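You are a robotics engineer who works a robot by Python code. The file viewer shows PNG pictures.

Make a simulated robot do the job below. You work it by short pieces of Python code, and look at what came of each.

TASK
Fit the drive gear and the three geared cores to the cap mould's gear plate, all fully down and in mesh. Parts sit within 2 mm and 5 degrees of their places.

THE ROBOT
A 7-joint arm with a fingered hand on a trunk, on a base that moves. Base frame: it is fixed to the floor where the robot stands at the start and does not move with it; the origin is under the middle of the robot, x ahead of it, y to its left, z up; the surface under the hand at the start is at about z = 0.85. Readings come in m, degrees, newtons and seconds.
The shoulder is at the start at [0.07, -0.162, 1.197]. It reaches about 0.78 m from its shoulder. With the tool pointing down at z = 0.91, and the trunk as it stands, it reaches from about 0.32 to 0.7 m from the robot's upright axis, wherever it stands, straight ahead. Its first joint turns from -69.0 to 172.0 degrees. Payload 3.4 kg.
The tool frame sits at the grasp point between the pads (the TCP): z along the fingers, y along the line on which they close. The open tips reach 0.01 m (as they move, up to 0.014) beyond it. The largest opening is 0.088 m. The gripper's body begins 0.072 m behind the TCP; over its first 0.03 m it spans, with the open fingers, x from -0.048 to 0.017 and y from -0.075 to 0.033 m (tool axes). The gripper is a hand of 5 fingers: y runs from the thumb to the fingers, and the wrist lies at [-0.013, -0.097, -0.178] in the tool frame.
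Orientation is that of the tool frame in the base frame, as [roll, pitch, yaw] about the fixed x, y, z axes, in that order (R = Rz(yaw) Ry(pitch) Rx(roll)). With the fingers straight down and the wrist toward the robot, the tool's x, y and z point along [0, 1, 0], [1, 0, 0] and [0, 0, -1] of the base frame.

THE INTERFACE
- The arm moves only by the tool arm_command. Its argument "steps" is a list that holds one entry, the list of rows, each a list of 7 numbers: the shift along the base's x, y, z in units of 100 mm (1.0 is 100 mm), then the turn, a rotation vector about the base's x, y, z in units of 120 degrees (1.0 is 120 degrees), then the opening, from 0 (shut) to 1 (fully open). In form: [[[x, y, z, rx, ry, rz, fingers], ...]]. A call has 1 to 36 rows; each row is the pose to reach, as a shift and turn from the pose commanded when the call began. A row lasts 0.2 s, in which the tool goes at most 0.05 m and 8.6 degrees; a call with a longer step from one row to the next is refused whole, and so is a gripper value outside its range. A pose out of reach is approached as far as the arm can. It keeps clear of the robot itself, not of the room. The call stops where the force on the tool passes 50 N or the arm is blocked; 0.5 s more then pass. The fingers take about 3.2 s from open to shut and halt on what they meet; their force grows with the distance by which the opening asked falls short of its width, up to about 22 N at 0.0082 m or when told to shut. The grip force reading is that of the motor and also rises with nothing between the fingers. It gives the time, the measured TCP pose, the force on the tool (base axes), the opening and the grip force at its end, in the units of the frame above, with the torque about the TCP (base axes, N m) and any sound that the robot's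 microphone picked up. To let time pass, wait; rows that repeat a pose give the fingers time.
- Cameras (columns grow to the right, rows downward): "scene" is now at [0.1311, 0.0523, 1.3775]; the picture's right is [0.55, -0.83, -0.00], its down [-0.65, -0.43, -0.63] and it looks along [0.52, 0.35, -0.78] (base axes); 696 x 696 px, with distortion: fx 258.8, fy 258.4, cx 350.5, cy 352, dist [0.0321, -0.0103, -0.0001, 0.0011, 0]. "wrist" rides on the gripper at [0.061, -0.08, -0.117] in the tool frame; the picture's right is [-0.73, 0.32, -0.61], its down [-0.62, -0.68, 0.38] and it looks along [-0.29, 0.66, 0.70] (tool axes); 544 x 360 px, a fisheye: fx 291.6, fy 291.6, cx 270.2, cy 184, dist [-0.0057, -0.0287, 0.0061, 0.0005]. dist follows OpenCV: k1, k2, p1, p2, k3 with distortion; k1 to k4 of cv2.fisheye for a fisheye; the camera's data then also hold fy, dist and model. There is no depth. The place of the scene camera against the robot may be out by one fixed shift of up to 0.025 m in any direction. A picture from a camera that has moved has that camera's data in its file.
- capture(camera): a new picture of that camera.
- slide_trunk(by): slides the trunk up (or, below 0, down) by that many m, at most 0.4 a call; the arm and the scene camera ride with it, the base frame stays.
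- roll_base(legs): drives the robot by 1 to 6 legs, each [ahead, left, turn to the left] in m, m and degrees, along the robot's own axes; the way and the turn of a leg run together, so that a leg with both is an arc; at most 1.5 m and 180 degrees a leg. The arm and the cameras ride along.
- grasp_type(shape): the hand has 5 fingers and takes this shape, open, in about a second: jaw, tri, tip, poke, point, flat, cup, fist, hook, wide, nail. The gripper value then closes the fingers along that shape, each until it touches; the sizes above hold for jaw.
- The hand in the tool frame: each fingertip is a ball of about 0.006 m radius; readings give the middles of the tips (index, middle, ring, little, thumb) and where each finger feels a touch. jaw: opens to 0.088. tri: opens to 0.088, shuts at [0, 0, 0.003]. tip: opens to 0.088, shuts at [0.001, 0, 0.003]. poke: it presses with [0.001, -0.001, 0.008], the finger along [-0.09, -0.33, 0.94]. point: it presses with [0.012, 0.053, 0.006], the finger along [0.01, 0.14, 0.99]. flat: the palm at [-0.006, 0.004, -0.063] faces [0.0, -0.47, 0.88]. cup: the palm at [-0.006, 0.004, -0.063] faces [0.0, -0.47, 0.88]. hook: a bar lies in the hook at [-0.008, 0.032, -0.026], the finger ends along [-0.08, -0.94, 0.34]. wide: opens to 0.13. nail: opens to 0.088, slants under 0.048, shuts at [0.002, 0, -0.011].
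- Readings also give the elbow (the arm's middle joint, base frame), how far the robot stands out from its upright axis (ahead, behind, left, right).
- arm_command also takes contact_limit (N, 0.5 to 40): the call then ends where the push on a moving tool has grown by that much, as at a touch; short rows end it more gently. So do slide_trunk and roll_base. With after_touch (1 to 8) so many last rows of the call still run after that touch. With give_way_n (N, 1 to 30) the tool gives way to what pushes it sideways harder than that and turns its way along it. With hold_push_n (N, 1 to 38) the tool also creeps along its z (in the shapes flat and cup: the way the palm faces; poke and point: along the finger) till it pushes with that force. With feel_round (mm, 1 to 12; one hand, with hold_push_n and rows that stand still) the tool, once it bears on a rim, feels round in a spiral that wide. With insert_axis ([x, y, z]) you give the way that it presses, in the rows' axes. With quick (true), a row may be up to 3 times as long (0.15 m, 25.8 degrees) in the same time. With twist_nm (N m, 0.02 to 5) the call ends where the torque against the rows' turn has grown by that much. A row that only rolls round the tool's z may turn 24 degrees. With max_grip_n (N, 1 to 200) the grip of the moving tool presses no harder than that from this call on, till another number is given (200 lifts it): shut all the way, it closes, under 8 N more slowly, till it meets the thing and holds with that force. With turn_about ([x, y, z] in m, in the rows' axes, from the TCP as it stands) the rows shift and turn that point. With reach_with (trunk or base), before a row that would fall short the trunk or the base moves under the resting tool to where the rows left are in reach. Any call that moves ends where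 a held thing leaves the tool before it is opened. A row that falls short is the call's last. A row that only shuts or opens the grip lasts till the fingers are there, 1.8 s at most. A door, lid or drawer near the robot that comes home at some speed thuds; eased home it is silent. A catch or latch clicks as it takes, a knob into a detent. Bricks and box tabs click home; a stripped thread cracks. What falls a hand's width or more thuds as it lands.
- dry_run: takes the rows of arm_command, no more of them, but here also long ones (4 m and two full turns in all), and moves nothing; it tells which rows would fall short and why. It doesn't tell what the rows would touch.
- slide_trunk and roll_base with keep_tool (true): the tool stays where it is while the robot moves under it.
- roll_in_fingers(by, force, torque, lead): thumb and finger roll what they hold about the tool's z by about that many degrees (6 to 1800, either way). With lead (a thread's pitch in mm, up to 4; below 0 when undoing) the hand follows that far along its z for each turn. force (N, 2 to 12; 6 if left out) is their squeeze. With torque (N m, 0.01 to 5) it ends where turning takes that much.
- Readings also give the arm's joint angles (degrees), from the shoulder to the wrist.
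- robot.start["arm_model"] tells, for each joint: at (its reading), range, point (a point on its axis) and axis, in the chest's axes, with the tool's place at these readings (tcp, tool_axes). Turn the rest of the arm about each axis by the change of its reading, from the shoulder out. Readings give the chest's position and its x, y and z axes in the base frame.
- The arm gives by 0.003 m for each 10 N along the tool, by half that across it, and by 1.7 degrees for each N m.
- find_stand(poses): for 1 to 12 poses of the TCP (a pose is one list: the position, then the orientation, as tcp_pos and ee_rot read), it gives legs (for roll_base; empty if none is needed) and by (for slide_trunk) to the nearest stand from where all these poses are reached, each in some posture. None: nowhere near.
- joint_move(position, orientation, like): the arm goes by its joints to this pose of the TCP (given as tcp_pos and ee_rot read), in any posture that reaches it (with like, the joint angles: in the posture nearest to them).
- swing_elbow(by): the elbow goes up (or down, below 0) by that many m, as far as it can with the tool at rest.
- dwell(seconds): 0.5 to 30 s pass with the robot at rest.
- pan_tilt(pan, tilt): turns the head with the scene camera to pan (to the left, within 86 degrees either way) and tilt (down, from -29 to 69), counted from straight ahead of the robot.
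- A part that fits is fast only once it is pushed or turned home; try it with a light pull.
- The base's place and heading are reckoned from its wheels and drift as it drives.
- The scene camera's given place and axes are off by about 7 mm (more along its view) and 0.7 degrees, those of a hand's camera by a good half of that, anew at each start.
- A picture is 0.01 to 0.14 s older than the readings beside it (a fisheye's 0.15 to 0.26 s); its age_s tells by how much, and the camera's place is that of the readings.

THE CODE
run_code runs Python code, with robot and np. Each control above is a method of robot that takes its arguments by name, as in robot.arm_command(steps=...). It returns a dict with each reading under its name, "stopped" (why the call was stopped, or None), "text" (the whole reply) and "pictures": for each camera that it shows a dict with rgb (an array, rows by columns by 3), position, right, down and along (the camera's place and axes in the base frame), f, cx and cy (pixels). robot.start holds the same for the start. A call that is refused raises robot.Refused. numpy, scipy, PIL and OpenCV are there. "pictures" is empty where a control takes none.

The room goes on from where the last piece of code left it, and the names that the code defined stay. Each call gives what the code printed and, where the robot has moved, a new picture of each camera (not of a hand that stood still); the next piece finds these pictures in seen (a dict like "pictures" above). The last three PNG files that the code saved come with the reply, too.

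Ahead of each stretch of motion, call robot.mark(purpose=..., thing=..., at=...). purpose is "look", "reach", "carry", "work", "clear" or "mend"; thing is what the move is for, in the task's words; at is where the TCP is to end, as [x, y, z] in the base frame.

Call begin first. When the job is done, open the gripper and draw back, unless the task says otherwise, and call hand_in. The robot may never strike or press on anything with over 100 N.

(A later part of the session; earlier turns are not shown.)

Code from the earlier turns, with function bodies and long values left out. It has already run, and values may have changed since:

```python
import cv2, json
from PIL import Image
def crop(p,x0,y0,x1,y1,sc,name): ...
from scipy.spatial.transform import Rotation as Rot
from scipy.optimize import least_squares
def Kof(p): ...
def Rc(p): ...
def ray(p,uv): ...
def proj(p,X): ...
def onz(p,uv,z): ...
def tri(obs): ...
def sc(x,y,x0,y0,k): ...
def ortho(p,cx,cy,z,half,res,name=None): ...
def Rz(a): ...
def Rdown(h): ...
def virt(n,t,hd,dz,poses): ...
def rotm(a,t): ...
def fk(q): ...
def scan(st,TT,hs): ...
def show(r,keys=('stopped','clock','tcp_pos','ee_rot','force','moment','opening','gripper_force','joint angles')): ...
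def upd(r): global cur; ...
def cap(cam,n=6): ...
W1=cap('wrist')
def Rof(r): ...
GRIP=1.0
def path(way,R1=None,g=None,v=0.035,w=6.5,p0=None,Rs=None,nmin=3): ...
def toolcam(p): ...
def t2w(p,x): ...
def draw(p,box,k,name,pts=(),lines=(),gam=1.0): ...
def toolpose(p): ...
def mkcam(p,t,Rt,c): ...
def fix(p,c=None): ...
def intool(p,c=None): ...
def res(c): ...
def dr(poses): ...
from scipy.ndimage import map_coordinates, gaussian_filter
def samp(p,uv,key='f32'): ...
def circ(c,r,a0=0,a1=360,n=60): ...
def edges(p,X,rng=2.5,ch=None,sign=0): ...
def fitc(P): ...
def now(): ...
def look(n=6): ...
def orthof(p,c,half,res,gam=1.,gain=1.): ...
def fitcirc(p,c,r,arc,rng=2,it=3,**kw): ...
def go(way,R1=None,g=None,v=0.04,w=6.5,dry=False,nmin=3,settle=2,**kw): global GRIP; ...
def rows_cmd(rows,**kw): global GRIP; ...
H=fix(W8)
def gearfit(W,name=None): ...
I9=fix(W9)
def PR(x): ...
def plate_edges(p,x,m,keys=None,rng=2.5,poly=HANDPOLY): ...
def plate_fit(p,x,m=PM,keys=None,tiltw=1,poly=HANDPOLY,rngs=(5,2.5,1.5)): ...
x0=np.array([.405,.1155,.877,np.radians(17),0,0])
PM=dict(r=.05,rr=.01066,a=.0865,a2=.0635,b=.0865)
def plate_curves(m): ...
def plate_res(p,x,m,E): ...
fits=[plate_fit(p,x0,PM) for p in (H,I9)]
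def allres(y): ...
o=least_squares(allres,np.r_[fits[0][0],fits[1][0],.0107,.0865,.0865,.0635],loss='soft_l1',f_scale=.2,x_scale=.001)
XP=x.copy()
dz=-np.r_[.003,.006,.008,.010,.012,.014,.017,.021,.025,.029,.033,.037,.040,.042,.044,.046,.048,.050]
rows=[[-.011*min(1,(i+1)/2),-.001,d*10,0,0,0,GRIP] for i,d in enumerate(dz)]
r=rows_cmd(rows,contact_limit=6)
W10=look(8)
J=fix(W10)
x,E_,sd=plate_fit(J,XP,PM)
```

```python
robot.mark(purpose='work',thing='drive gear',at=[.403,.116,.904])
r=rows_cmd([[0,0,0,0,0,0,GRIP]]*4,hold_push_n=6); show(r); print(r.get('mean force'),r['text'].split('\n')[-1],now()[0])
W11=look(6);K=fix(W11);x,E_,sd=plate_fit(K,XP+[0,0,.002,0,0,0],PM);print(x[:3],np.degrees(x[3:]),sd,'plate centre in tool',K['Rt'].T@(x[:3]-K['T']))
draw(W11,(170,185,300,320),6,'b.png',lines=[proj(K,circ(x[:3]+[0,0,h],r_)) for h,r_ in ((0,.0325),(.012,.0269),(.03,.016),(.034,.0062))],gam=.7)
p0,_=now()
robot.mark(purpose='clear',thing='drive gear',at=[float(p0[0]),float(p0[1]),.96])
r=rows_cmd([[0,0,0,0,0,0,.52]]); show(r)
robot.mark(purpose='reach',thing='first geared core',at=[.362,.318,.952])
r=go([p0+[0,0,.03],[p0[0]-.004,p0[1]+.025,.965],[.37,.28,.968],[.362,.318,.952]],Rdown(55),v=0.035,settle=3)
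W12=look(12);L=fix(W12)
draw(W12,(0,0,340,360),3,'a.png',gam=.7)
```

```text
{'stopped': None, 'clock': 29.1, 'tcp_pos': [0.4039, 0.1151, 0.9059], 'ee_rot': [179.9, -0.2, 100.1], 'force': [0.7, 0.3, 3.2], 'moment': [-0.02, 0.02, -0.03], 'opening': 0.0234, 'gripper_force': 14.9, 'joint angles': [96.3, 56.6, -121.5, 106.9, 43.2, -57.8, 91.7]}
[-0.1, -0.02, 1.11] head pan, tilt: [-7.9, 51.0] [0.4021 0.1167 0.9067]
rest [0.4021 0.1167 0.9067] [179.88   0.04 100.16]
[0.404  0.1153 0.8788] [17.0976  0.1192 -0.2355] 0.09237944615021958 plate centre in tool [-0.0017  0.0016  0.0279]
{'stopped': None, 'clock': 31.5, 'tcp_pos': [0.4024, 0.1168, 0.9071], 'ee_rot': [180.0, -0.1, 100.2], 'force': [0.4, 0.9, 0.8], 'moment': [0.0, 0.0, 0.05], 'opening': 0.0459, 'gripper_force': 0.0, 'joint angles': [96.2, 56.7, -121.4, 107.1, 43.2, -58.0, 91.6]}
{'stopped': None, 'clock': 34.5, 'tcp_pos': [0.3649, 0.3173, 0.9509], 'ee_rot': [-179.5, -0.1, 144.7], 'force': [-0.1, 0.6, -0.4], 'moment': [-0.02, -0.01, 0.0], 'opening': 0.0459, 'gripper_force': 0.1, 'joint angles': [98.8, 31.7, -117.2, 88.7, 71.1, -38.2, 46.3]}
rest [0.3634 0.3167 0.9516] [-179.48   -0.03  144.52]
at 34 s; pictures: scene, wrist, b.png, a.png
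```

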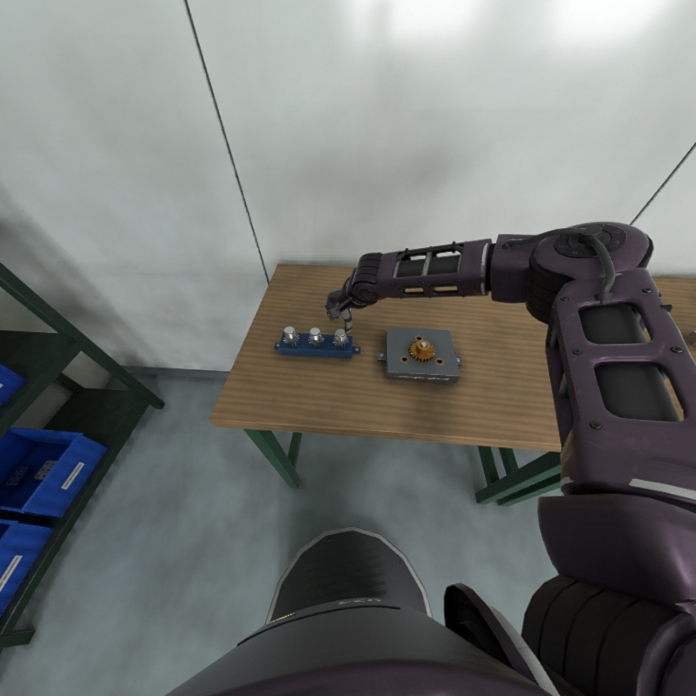

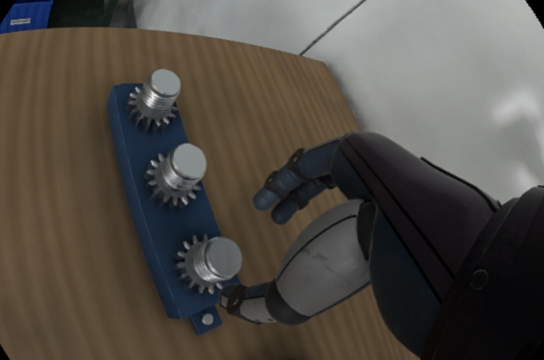

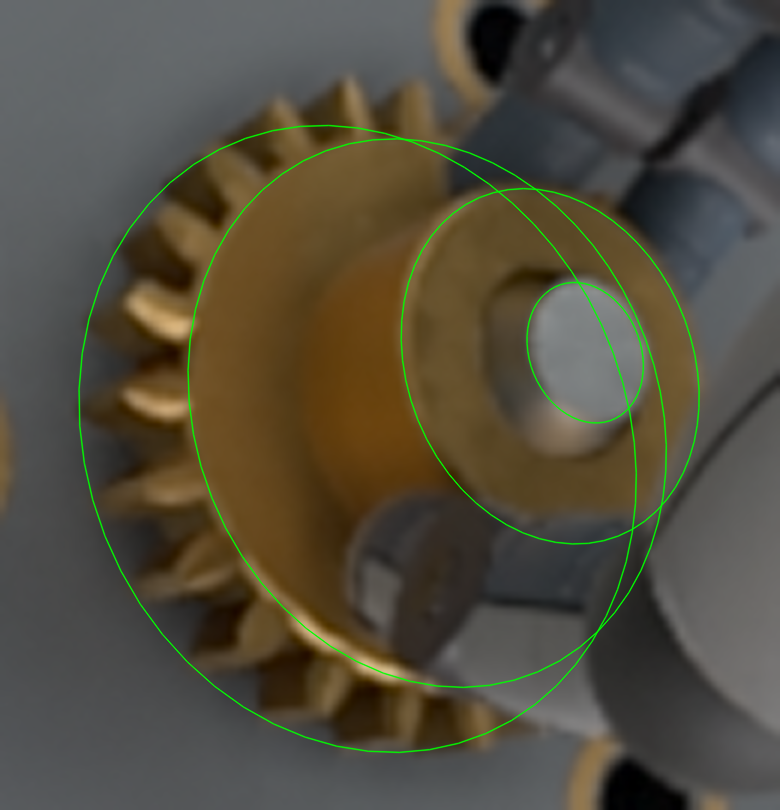

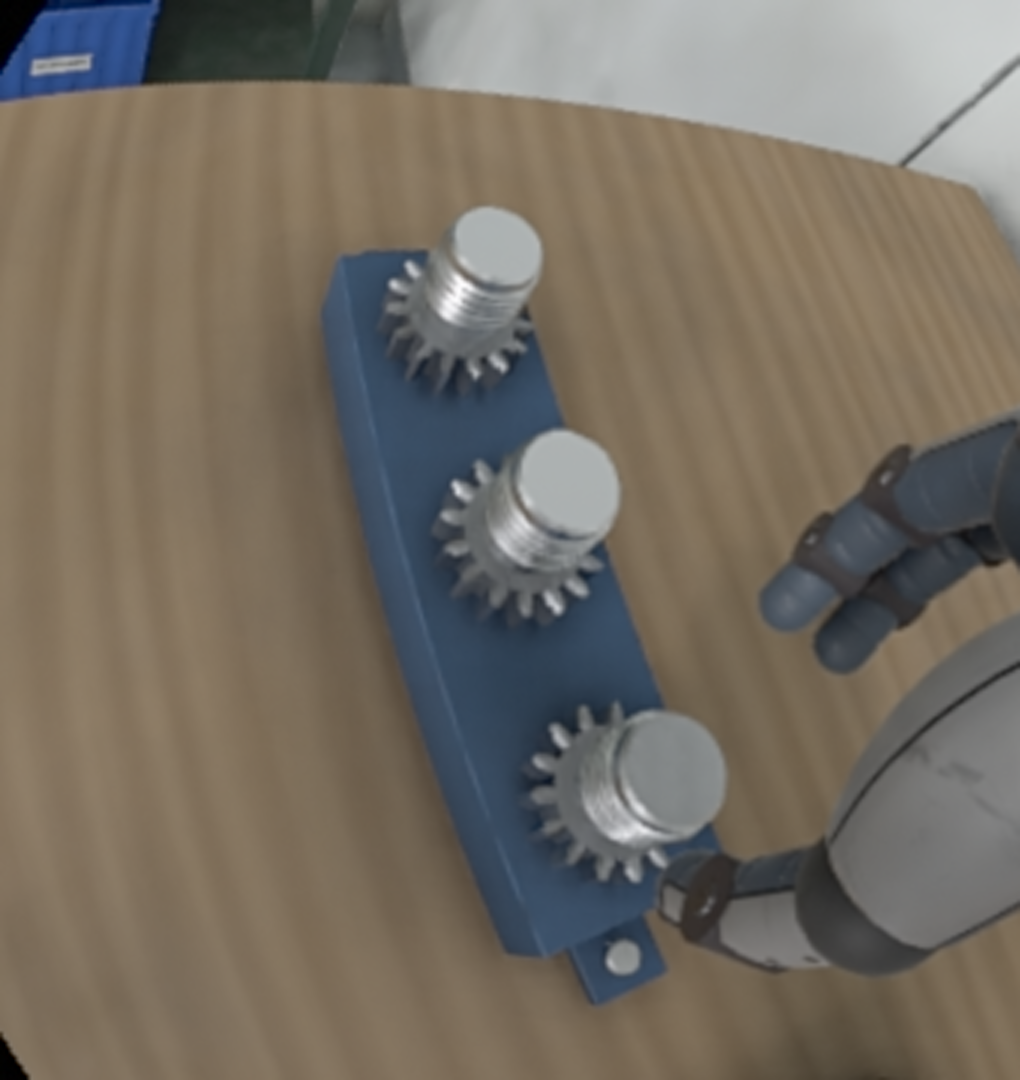

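```python
zc=.918; cores=[]
for uv in ((672,771),(568,484),(497,247)):
    c=onz(L,sc(*uv,0,0,3),zc); az=np.degrees(np.arctan2(*(c-L['position'])[1::-1]))
    x,sd,e=fitcirc(L,c,.0125,(az-80,az+80),rng=3,ch=np.ones(3)); cores.append(np.r_[x[:2],zc]); print(c,x,sd,az)
print(np.linalg.norm(np.diff(cores,axis=0),axis=1))
for dz in (.024,.028,.032):
    ims=[orthof(L,c-[0,0,dz],.03,.00012,.7) for c in cores]
    for im in ims:
        cv2.circle(im,(250,250),int(.0225/.00012),(0,255,0),1);cv2.circle(im,(250,250),int(.0169/.00012),(0,255,0),1)
    Image.fromarray(np.hstack(ims)).save(f'o{int(dz*1000)}.png')
print(tri([(L,sc(623,957,0,0,3)),(I9,sc(108,274,0,60,3.5))]))
print(tri([(L,sc(672,771,0,0,3)),(fix(W1),sc(481,510,0,0,2.5))]))
```

```text
[0.3622 0.3177 0.918 ] [0.3624 0.3176 0.0127] 0.0001447313630730984 16.561316668865683
[0.3435 0.38   0.918 ] [0.3441 0.3814 0.012 ] 0.00014281264895893002 51.66749442170672
[0.3248 0.4431 0.918 ] [0.3251 0.4452 0.0116] 0.00013356462932798084 71.26838548419596
[0.0664 0.0665]
(array([0.3748, 0.2772, 0.8554]), [array([-0.4,  0.2]), array([ 0.2, -0.4])])
(array([0.3385, 0.3115, 0.9608]), [array([ 1.3, -2.4]), array([-0.1,  0.9])])
at 34 s; pictures: o24.png, o28.png, o32.png
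```

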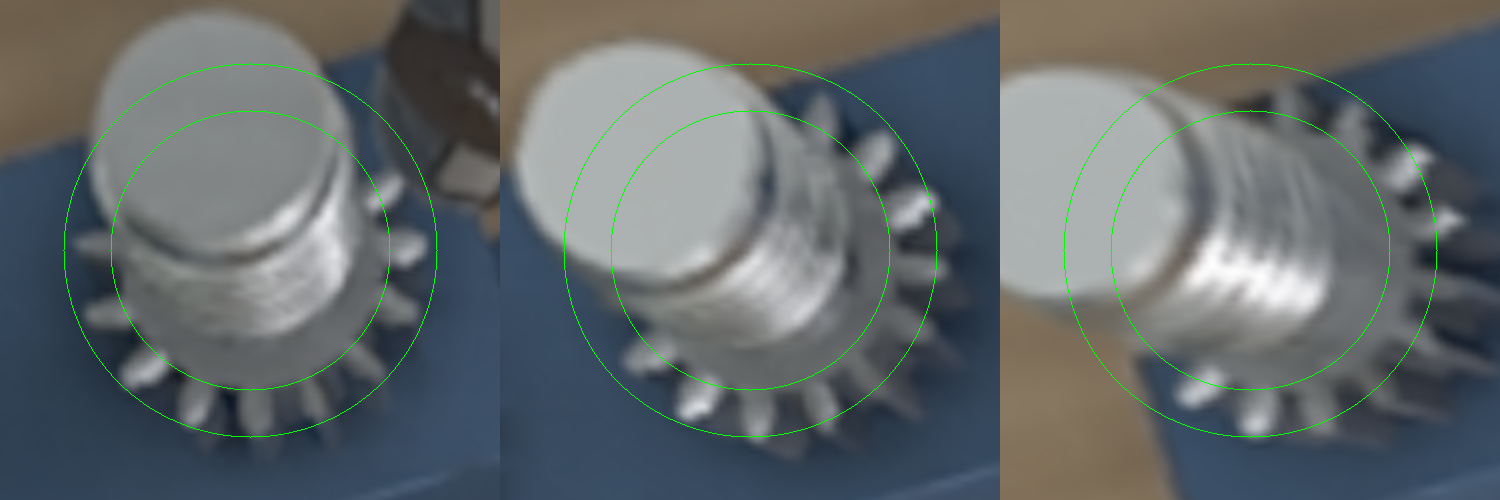

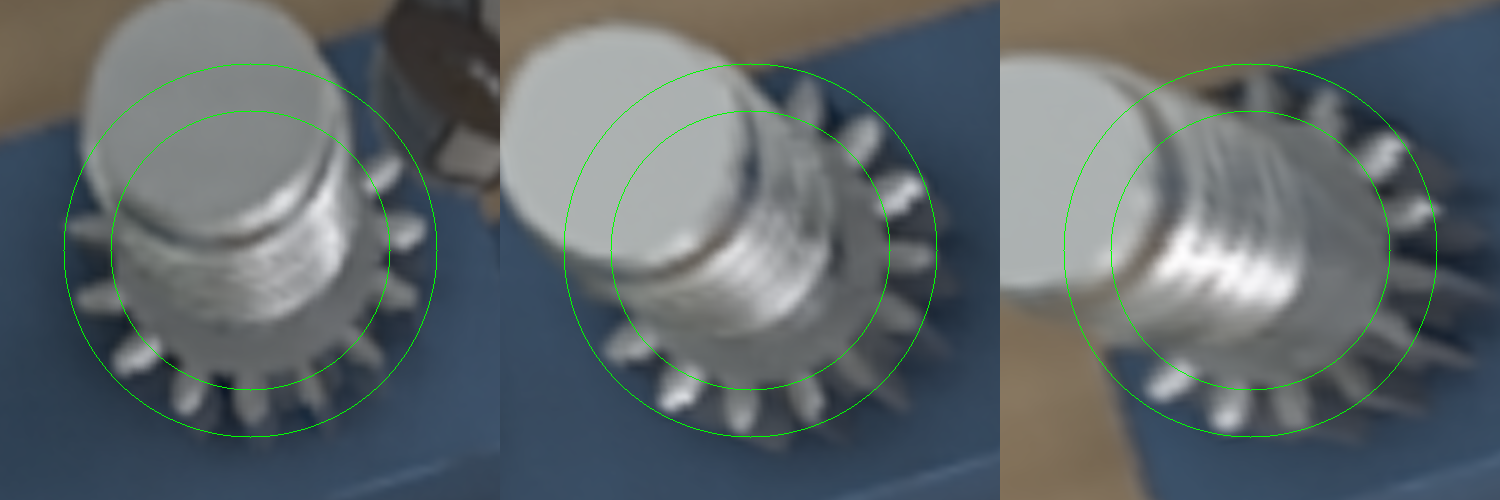

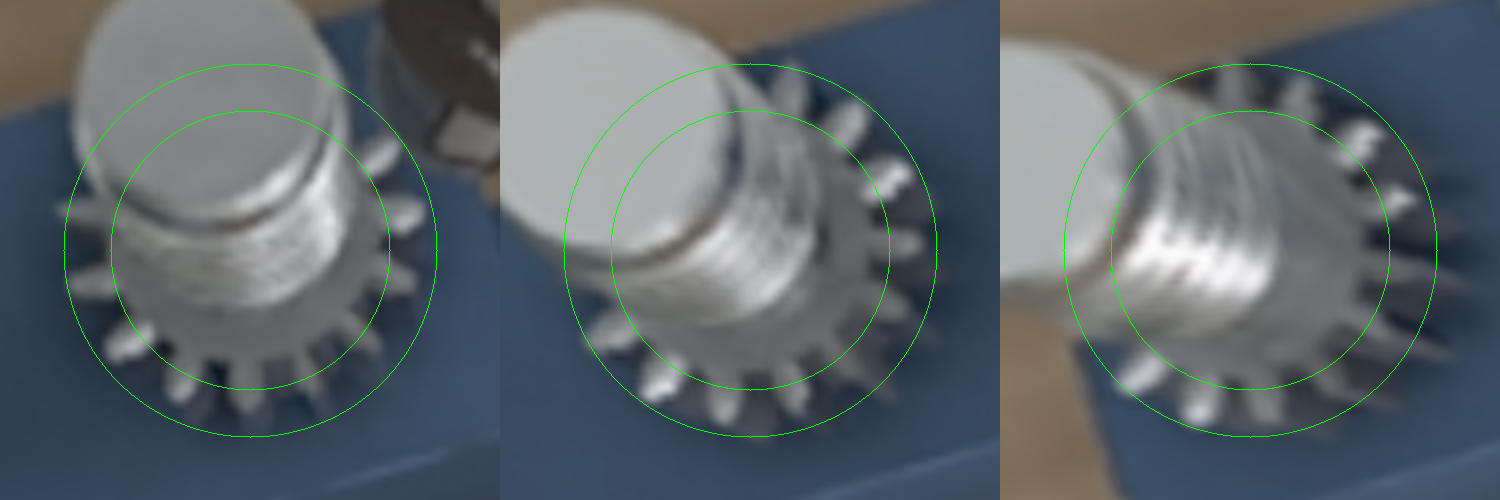

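```python
for a,b in (((537,953),(505,950)),((343,257),(322,317))):
    Pb=onz(L,sc(*b,0,0,3),.848); d=ray(L,sc(*a,0,0,3)); k=np.hypot(*(Pb-L['position'])[:2])/np.hypot(*d[:2]); print('rack top',L['position']+k*d,Pb)
zc=.9155
cores=[onz(L,proj(L,c),zc) for c in [np.array([.3622,.3177,.918]),np.array([.3436,.3803,.918]),np.array([.3248,.4435,.918])]];print(cores)
robot.mark(purpose='reach',thing='first geared core',at=[float(cores[0][0]),float(cores[0][1]),.909])
r=go([[cores[0][0],cores[0][1],.909]],Rdown(55),g=.47,v=0.014,settle=3,contact_limit=5)
W13=look(10);N=fix(W13)
draw(W13,(120,40,340,330),3.5,'a.png',lines=[proj(N,circ(c,.0129)) for c in cores],gam=.7)
```

```text
rack top [0.3449 0.2816 0.8728] [0.345  0.2819 0.848 ]
rack top [0.2904 0.4648 0.8773] [0.2899 0.4649 0.848 ]
[array([0.3636, 0.3181, 0.9155]), array([0.3447, 0.3817, 0.9155]), array([0.3256, 0.446 , 0.9155])]
{'stopped': None, 'clock': 36.9, 'tcp_pos': [0.3647, 0.3191, 0.9064], 'ee_rot': [-180.0, 0.0, 145.0], 'force': [-0.1, -0.8, -0.7], 'moment': [0.02, 0.01, 0.01], 'opening': 0.0427, 'gripper_force': 0.1, 'joint angles': [92.9, 30.6, -117.2, 86.0, 64.4, -35.1, 49.1]}
rest [0.3629 0.3183 0.9068] [-179.87    0.1   145.12]
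at 37 s; pictures: scene, wrist, a.png
```

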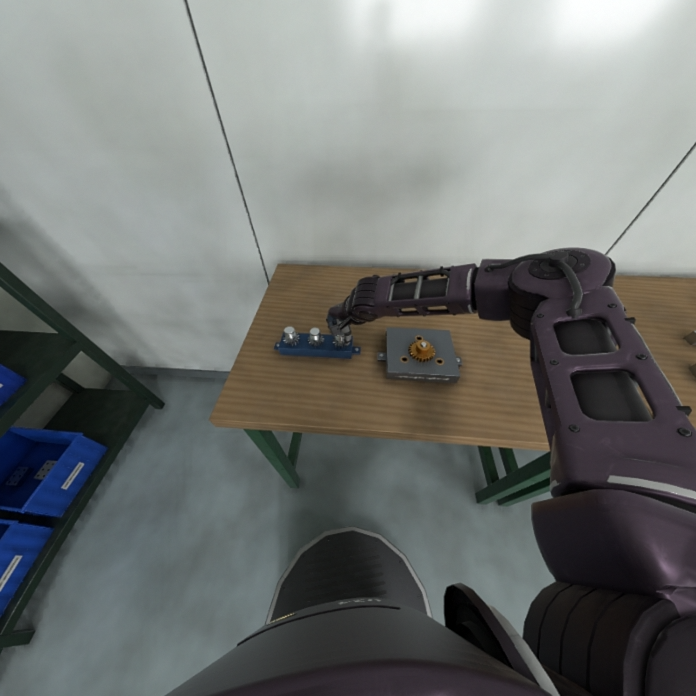

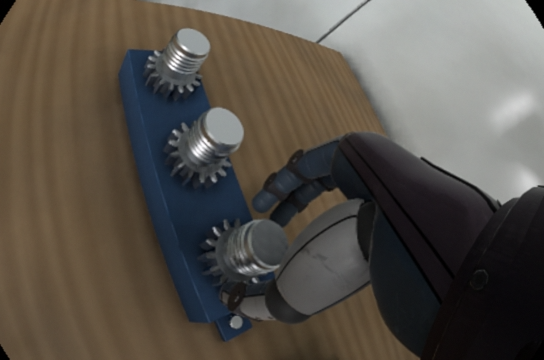

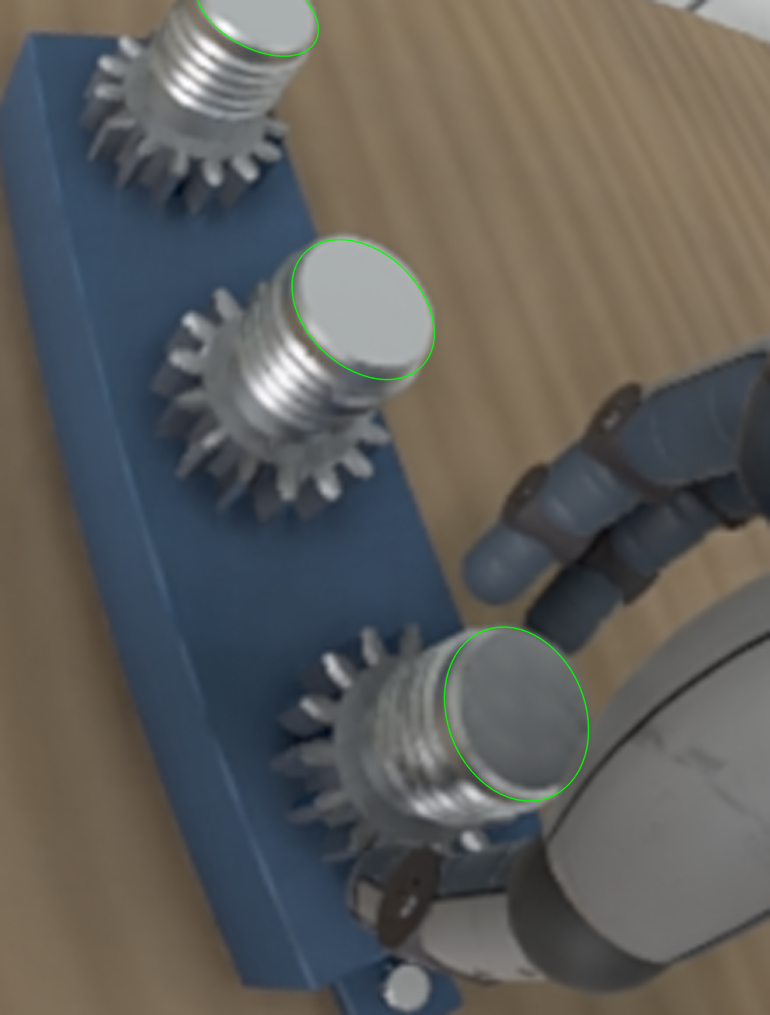

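```python
r=rows_cmd([[0,0,0,0,0,0,.14]]*3); print(r['text'])
W14=look(10);O=fix(W14)
draw(W14,(180,180,310,320),7,'a.png',lines=[proj(O,circ(cores[0],.0129))],gam=.7)
```

```text
clock: 38.7
tcp_pos: [0.3639, 0.3186, 0.9053]
ee_rot: [179.5, -0.1, 145.0]
force: [0.2, -1.5, -0.3]
mean force: [-0.36, -0.98, 0.22]
moment: [-0.07, 0.02, -0.01]
opening: 0.0179
gripper_force: 16.5
shape: tri
fingertips: [[0.0078, 0.0146, 0.0023], [-0.008, 0.0145, 0.0024], [-0.0208, -0.007, -0.0527], [-0.0302, -0.0067, -0.0583], [-0.0007, -0.0176, 0.0027]]
touch: [[0.0057, 0.0115, 0.0032], [-0.0057, 0.0115, 0.0032], -, -, [0.001, -0.0147, 0.0021]]
joint angles: [92.6, 31.1, -117.0, 86.5, 63.2, -34.7, 50.0]
elbow: [0.2641, -0.0032, 1.1918]
joints allow a turn about the tool's z of: [110.0, -10.0]
trunk travel left (down, up): [-0.682, 0.258]
robot x, y, heading: [-0.1898, 0.0801, 30.2]
stands out: [0.643, 0.261, 0.261, 0.377]
chest position: [-0.1849, 0.0814, 1.1951]
chest axes: [[0.866, 0.5, -0.001], [-0.5, 0.866, 0.0018], [0.0017, -0.001, 1.0]]
head pan, tilt: [-7.9, 51.0]
rest [0.3632 0.3177 0.9057] [179.49  -0.1  145.04]
at 39 s; pictures: scene, wrist, a.png
```

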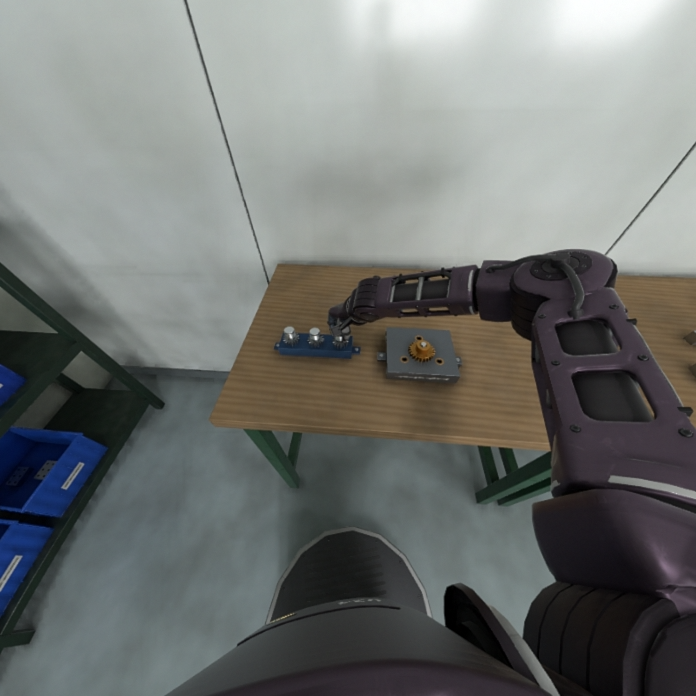

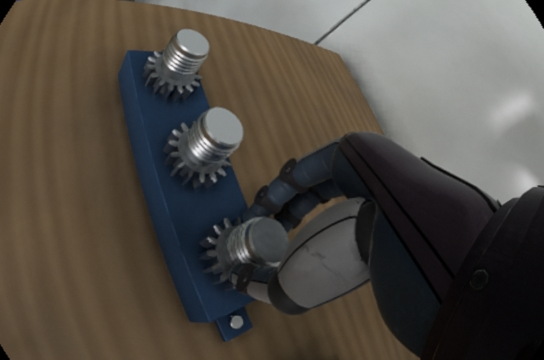

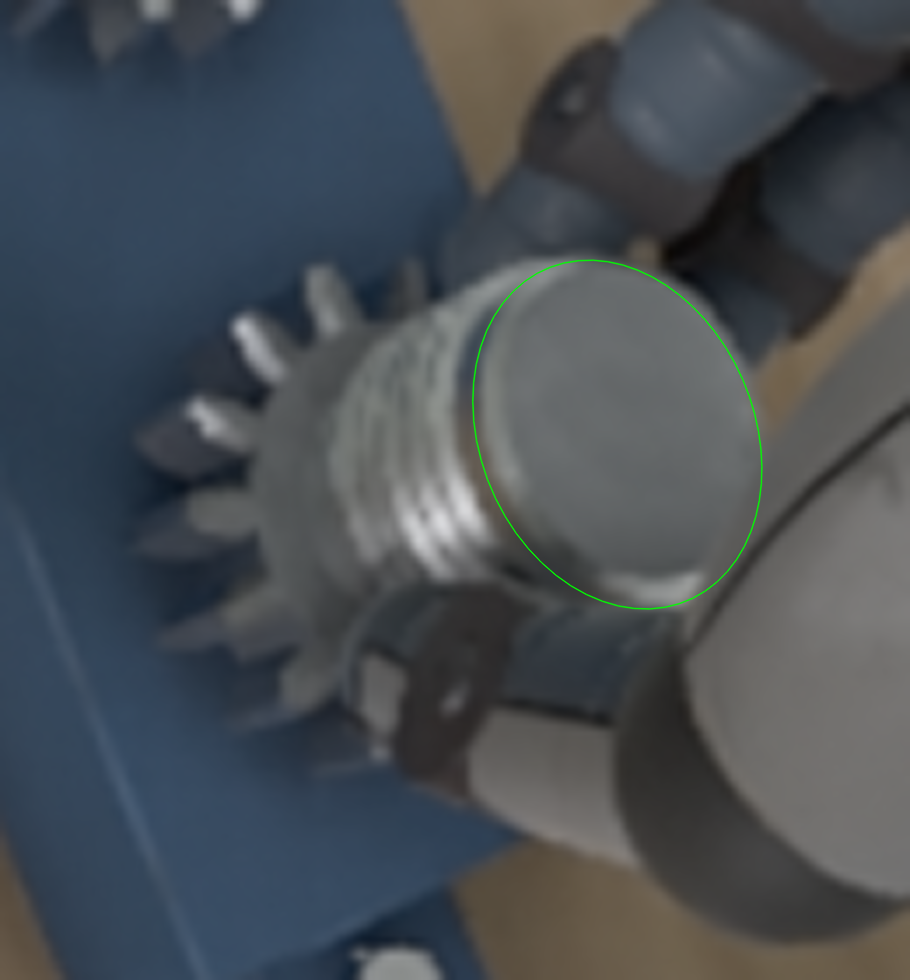

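```python
def phase(p,c,N,r0,r1,a0,a1,Rm=np.eye(3)):
    pitch=360/N; n=int((a1-a0)//pitch); m=(a0+a1)/2; a=m+(np.arange(n*24)+.5-n*12)*pitch/24
    I=0
    for r_ in np.linspace(r0,r1,5):
        X=np.array(c)+(r_*np.c_[np.cos(np.radians(a)),np.sin(np.radians(a)),0*a])@Rm.T
        I=I+np.log(np.clip(samp(p,proj(p,X))[:,0],3,None)+10)
    zz=((I-gaussian_filter(I,24))*np.exp(1j*np.radians(a*N))).reshape(n,24).sum(1)
    return (np.degrees(np.angle((zz/np.abs(zz)).sum()))/N)%pitch,((np.degrees(np.angle(zz))/N)%pitch).round(1)
def spokes(p,c,N,ph,r0,r1,h,Rm=np.eye(3),rt=None):
    out=[]
    for k in range(N):
        a=np.radians(ph+k*360/N);u=np.array([np.cos(a),np.sin(a),0])
        out.append(proj(p,np.array(c)+np.array([r0*u,r1*u,(rt or r1)*u-[0,0,.002],(rt or r1)*u-[0,0,h]])@Rm.T))
    return out
xK,_,_=plate_fit(K,XP+[0,0,.002,0,0,0],PM)
pg,l=phase(K,xK[:3]+[0,0,.012],24,.028,.031,95,205);print(pg,l,phase(K,xK[:3]+[0,0,.012],24,.028,.031,50,205))
draw(W11,(170,185,300,320),7,'a.png',lines=spokes(K,xK[:3]+[0,0,.012],24,pg,.0269,.032,.012),gam=.7)
cc=cores[0]-[0,0,.0265]
pc,l=phase(O,cc,16,.0175,.0205,100,240);print(pc,l,phase(N,cc,16,.0175,.0205,100,240),phase(L,cc,16,.0175,.0205,100,285))
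draw(W14,(180,180,310,320),7,'b.png',lines=spokes(O,cc,16,pc,.0165,.022,.012)+[proj(O,circ(cc,.0165))],gam=.7)
def need(pg,al): return (al+180-1.5*(pg-al)+11.25)%22.5
AL={'A':17.07,'B':137.07,'C':257.07}
print({k:need(pg,a) for k,a in AL.items()})
```

```text
13.277163316865467 [13.4 14.2 14.4 13.8 12.7 12.1 12.2] (np.float64(13.107864661163633), array([12.1, 13. , 13.2, 13.4, 14.1, 14.4, 13.8, 12.7, 12.1, 12.2]))
0.9384992093028471 [21.3  0.6  1.4  1.2  3.   0.6] (np.float64(2.335276856156707), array([0.4, 2.7, 2.8, 3. , 2.8, 2.2])) (np.float64(2.128658202807793), array([21. ,  1.1,  1.9,  2.8,  1.4,  2.7,  4.2,  4. ]))
{'A': np.float64(11.509255024701787), 'B': np.float64(19.009255024701815), 'C': np.float64(4.009255024701815)}
at 39 s; pictures: a.png, b.png
```

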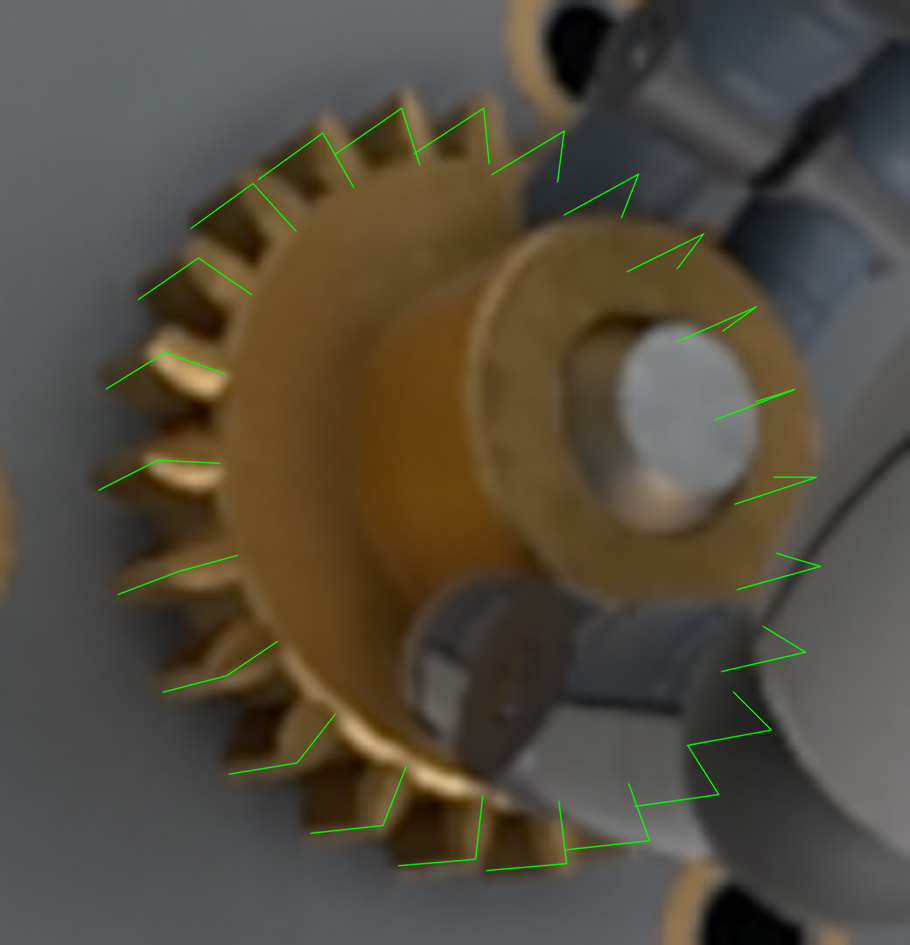

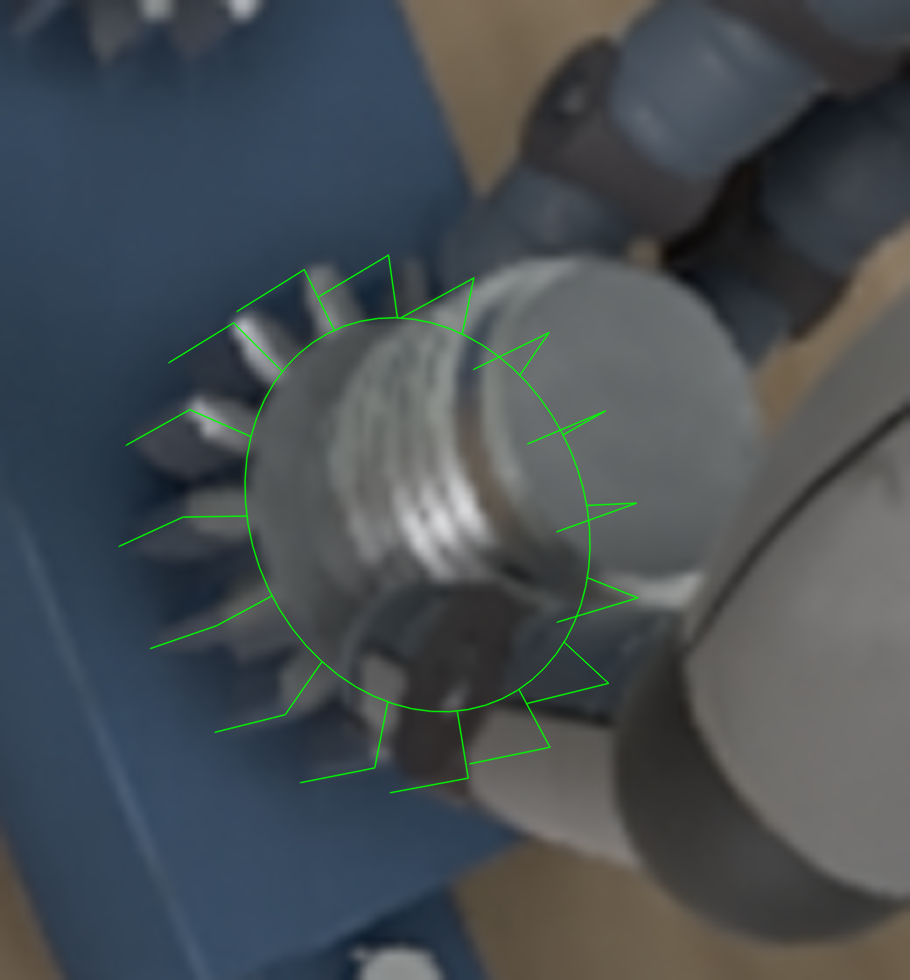

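```python
PC=np.array([.4042,.1153,.877])
def hole(k,x=None):
    if x is None: a=np.radians(AL[k]); return PC+.05*np.array([np.cos(a),np.sin(a),0])
    a=np.radians({'A':0,'B':120,'C':240}[k]); return x[:3]+PR(x)@(.05*np.array([np.cos(a),np.sin(a),0]))
hA=hole('A'); robot.mark(purpose='carry',thing='first geared core',at=[float(hA[0]),float(hA[1]),.906])
def lift_carry(tgt,R1,zc=.962,side=(0,0)):
    global GRIP
    p0,Rs=now()
    up=[.002,.006,.012,.02,.029,.038]
    rows=[[side[0]*10,side[1]*10,u*10,0,0,0,GRIP] for u in up]
    p1=p0+[side[0],side[1],up[-1]]; d=np.array(tgt)-p1
    r2=path([[*(p1+.12*d)[:2],zc-.004],[*(p1+.6*d)[:2],zc],tgt],R1,None,.03,6,p1,Rs)
    for r_ in r2: r_[0]+=side[0]*10;r_[1]+=side[1]*10;r_[2]+=up[-1]*10
    rows+=r2+[r2[-1]]*3
    dd=robot.dry_run(steps=[[[float(x) for x in r_] for r_ in rows]])['text'].split('\n')[0]
    if not dd.startswith('every'): print(dd); return None
    r=rows_cmd(rows); show(r); print(r.get('mean force'),r.get('touch'),r['fingertips']); return r
r=lift_carry([hA[0],hA[1],.948],Rot.from_euler('xyz',[179.7,0,155.3],degrees=True))
W15=look(12);Q=fix(W15)
draw(W15,(60,130,330,360),4,'a.png',gam=.7)
```

```text
{'stopped': None, 'clock': 42.8, 'tcp_pos': [0.4531, 0.1301, 0.9487], 'ee_rot': [-179.8, -0.2, 155.3], 'force': [-0.5, -0.3, -2.2], 'moment': [0.02, 0.01, -0.03], 'opening': 0.0185, 'gripper_force': 16.3, 'joint angles': [94.2, 56.9, -110.6, 79.0, 109.5, -38.6, -22.6]}
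[-0.09, 0.16, -2.42] [[0.0061, 0.0117, 0.0034], [-0.0055, 0.0115, 0.0028], None, None, [0.0012, -0.0145, 0.0026]] [[0.0071, 0.0152, 0.0039], [-0.008, 0.0145, 0.0024], [-0.0214, -0.0044, -0.0547], [-0.0314, -0.0057, -0.0586], [0.0008, -0.0167, 0.0016]]
rest [0.452  0.1321 0.9484] [-179.81   -0.08  155.31]
at 43 s; pictures: scene, wrist, a.png
```

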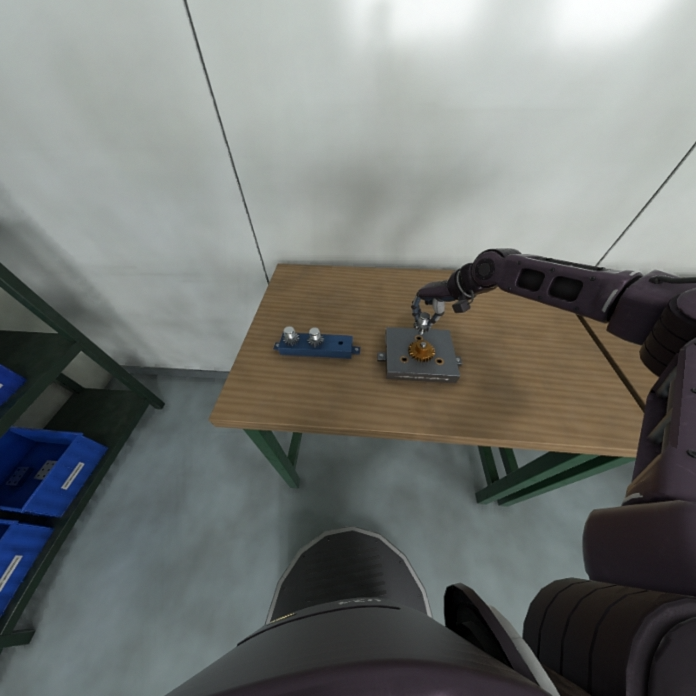

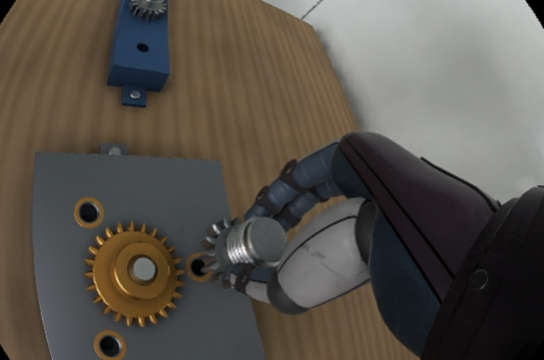

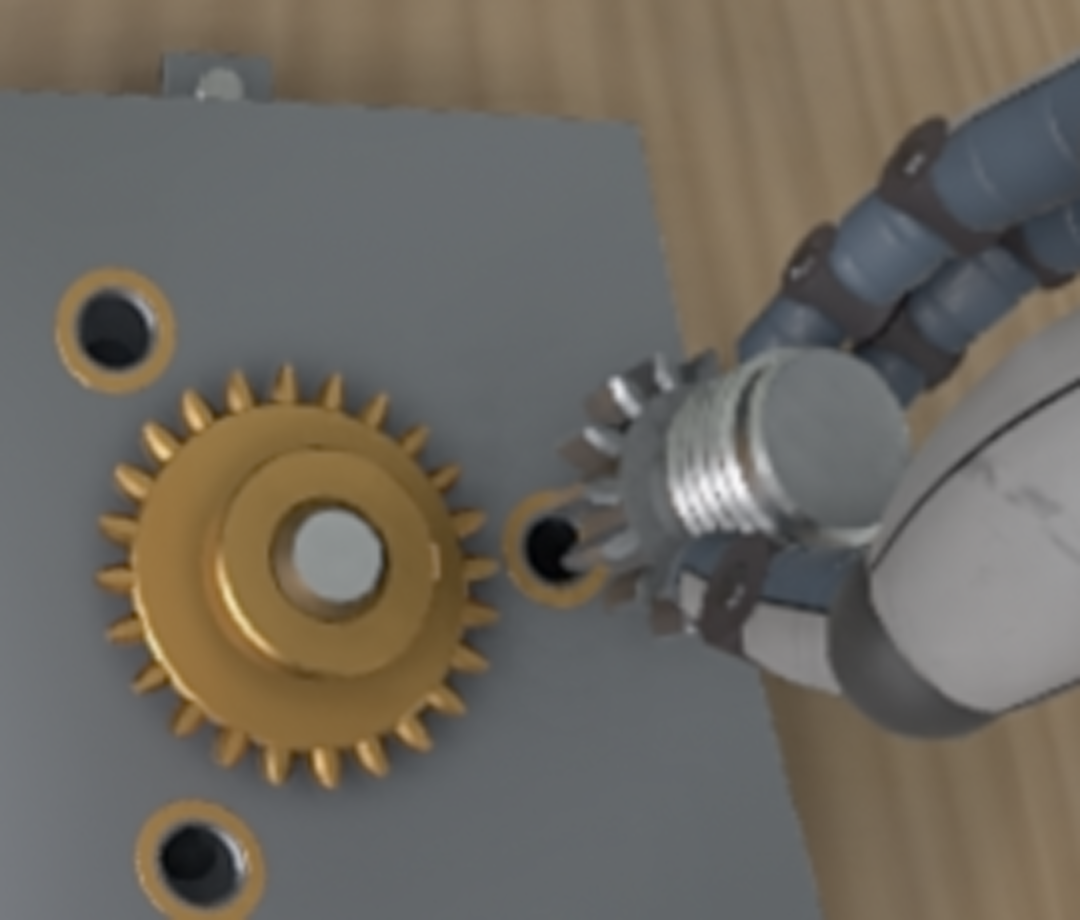

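```python
COREPOLY=np.array([(197,262),(198,232),(215,214),(240,212),(255,180),(290,148),(350,128),(420,145),(544,180),(544,360),(380,360),(372,270),(305,322),(270,316),(232,295),(208,283)],np.float32)
xQ,E_,sd=plate_fit(Q,XP+[0,0,.001,0,0,0],PM,poly=COREPOLY);print(xQ[:3],np.degrees(xQ[3:]),sd,{k:len(v) for k,v in E_.items()})
print('hole in tool',Q['Rt'].T@(hole('A',xQ)-Q['T']),'axis',Q['Rt'].T@PR(xQ)[:,2])
pg,l=phase(Q,xQ[:3]+[0,0,.012],24,.028,.031,0,360.1);print(pg,l,need(pg,np.degrees(xQ[3])))
FL=np.diag([1,-1,-1.])
def coreview(W,c0=(0,0),ph=None,zt=-.0098):
    p=intool(W); im=orthof(p,[0,0,zt+.0265],.04,.00012,.7); n=im.shape[0]
    def px(X):
        P=onz(p,proj(p,X),zt+.0265); return np.round(16*((n-1)/2-P[:,1::-1]/.00012)).astype(np.int32)
    for X in (circ([*c0,zt],.0129),circ([*c0,zt+.0265],.0163),circ([*c0,zt+.0385],.0218,-110,20)):
        cv2.polylines(im,[px(X)],False,(0,255,0),1,cv2.LINE_AA,4)
    return im
Image.fromarray(np.hstack([coreview(W14),coreview(W15)])).save('a.png')
for W in (W13,W14,W15): print(fitcirc(intool(W),[0,0,-.0098],.0129,(60,220),rng=2,ch=np.ones(3))[:2],phase(intool(W),[0,0,.0167],16,.0175,.0205,-100,40))
draw(W15,(170,205,300,305),10,'b.png',gam=.7)
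```

```text
[0.4029 0.1177 0.8776] [17.0192  0.224   0.025 ] 0.30787480830838876 {'A': 23, 'B': 40, 'C': 28, 'back': 26, 'front': 12, 'left': 41}
hole in tool [ 0.0013 -0.0001  0.0707] axis [-0.0007 -0.0066 -1.    ]
13.104390860541644 [12.5 12.1 13.4 13.1 13.6 13.5 13.4 14.4  0.   0.4  0.4 15.  13.9 14.1
 13.6 12.9 12.8 11.3 10.9 11.  11.3 11.7 12.  12.3] 11.64143487541844
(array([-0.0008,  0.0018,  0.0111]), np.float64(0.0005790796424438032)) (np.float64(7.090680012827537), array([7.9, 6. , 6.3, 6.2, 6.9, 9.4]))
(array([-0.0007,  0.001 ,  0.0131]), np.float64(0.000661522245840406)) (np.float64(9.75693083786803), array([ 9.6,  7.4,  9.5,  9.7, 10.4, 11.9]))
(array([ 0.0001, -0.0005,  0.0142]), np.float64(0.0006150045319623355)) (np.float64(10.2632269188889), array([16. ,  9.2,  8.4, 10.2,  9.2, 10.7]))
at 43 s; pictures: a.png, b.png
```

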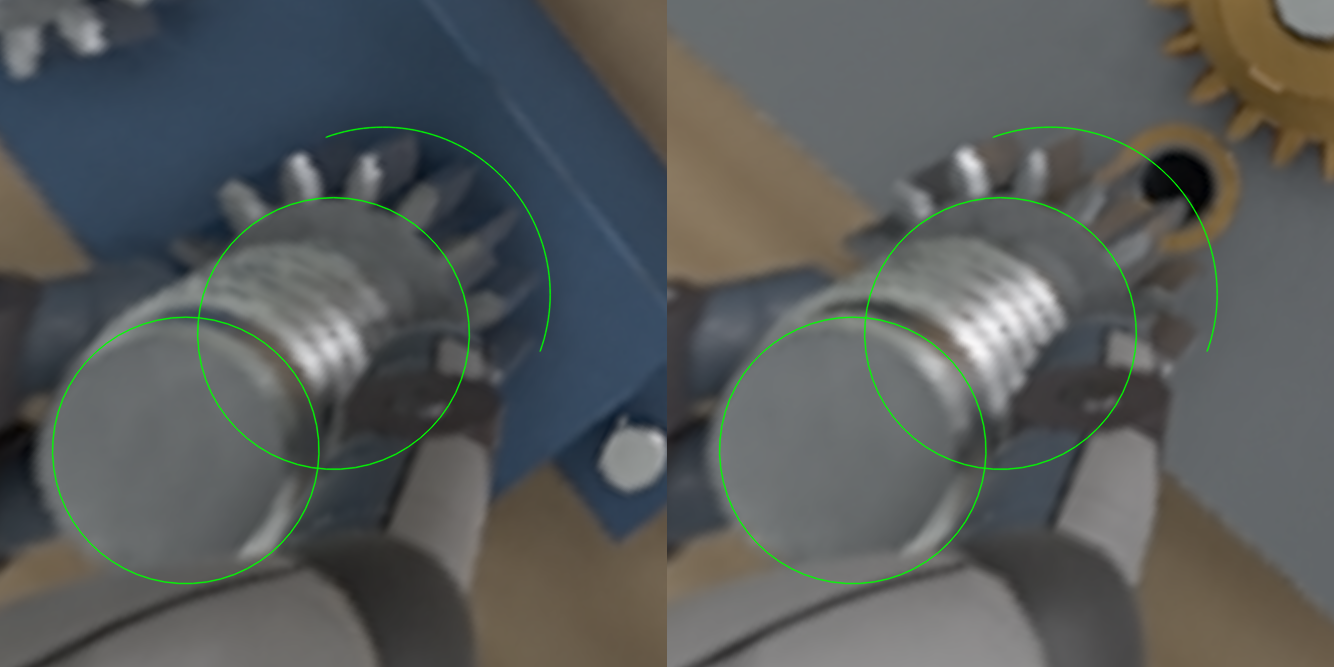

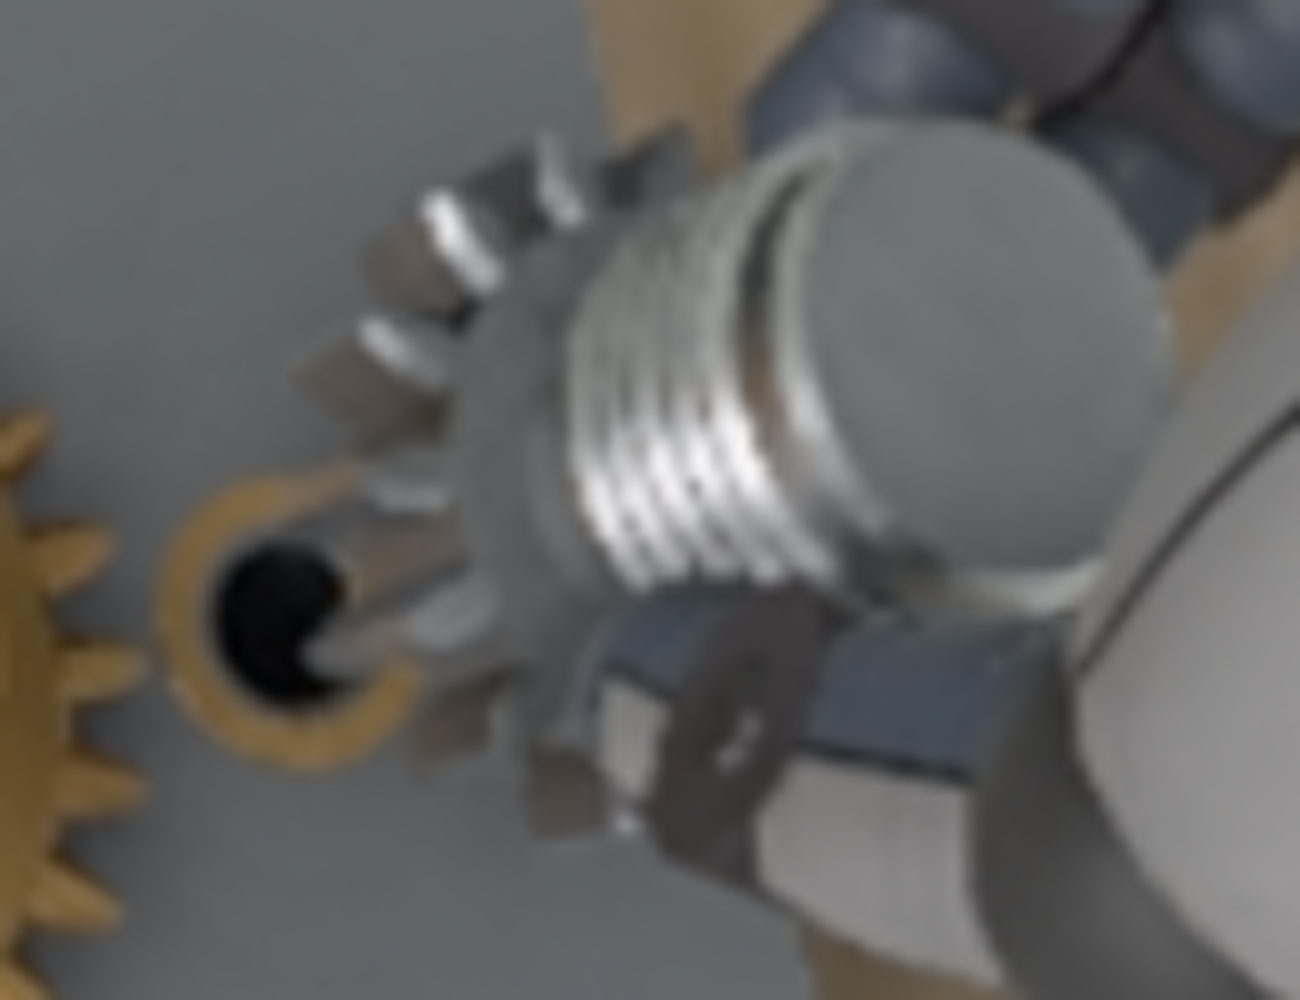

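```python
xQ,E_,sd=plate_fit(Q,xQ,PM,poly=COREPOLY,rngs=(3,2,2,1.5));print(xQ[:3],np.degrees(xQ[3:]),sd)
for k in E_: print(k,np.round(plate_res(Q,xQ,PM,{k:E_[k]}),1))
def platelines(p,x): return [proj(p,X@PR(x).T+x[:3]) for X in plate_curves(PM).values()]
def gearlines(p,x): return [proj(p,circ(x[:3]+[0,0,h],r_)) for h,r_ in ((.012,.0269),(.03,.016),(.034,.0062))]
pg,l=phase(Q,xQ[:3]+[0,0,.011],24,.028,.031,0,360.1);print(pg,l)
draw(W15,(60,190,240,360),6,'a.png',lines=platelines(Q,xQ)+gearlines(Q,xQ)+spokes(Q,xQ[:3]+[0,0,.012],24,pg,.0269,.0325,.012),gam=.7)
print('hole in tool',Q['Rt'].T@(hole('A',xQ)-Q['T']),'axis',Q['Rt'].T@PR(xQ)[:,2])
```

```text
[0.4029 0.1178 0.8775] [16.975   0.2291 -0.0557] 0.08505510836985962
A [ 0.1  0.   0.  -0.1 -0.1 -0.1 -0.1 -0.1  0.   0.1 -0.2 -0.3  0.1  0.1
 -0.  -0.1 -0.1 -0.2 -0.2 -0.1 -0.1 -0.1 -0.1]
B [-0.1  0.   0.   0.   0.1  0.   0.1  0.   0.  -0.1 -0.1 -0.1 -0.1 -0.1
 -0.1 -0.1 -0.1 -0.1 -0.2 -0.2 -0.1 -0.1 -0.1 -0.   0.1  0.1  0.1 -0.
 -0.1 -0.1 -0.1 -0.1 -0.2 -0.1 -0.1 -0.1 -0.1 -0.1 -0.  -0.1]
C [-0.1 -0.1 -0.1 -0.1 -0.1 -0.1 -0.1 -0.1 -0.1 -0.1 -0.1 -0.1 -0.1 -0.1
 -0.1 -0.1 -0.1 -0.1 -0.1  0.   0.   0.1  0.   0.  -0.1 -0.1 -0.1 -0.1
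 -0.1]
back [-0.1 -0.1 -0.1  0.   0.   0.   0.  -0.1 -0.1  0.  -0.1 -0.1  0.1 -0.1
  0.1 -0.1  0.   0.   0.1  0.1 -0.2  0.   0.   0.1  0.  -0.1]
left [-0.1  0.  -0.1  0.  -0.1 -0.   0.  -0.  -0.  -0.1 -0.   0.  -0.   0.
  0.1  0.1  0.1  0.  -0.   0.1  0.1  0.1  0.   0.   0.   0.1 -0.  -0.
  0.   0.1 -0.1 -0.1 -0.1  0.1  0.1  0.  -0.1 -0.2  0.   0.1  0.1]
13.095884907645635 [12.6 12.1 13.4 13.  13.4 13.2 13.1 14.1 14.7 15.   0.  14.7 13.7 14.
 13.6 13.  13.  11.7 11.2 11.4 11.6 12.1 12.3 12.5]
hole in tool [ 0.0012 -0.      0.0708] axis [ 0.0005 -0.0073 -1.    ]
at 43 s; pictures: a.png
```

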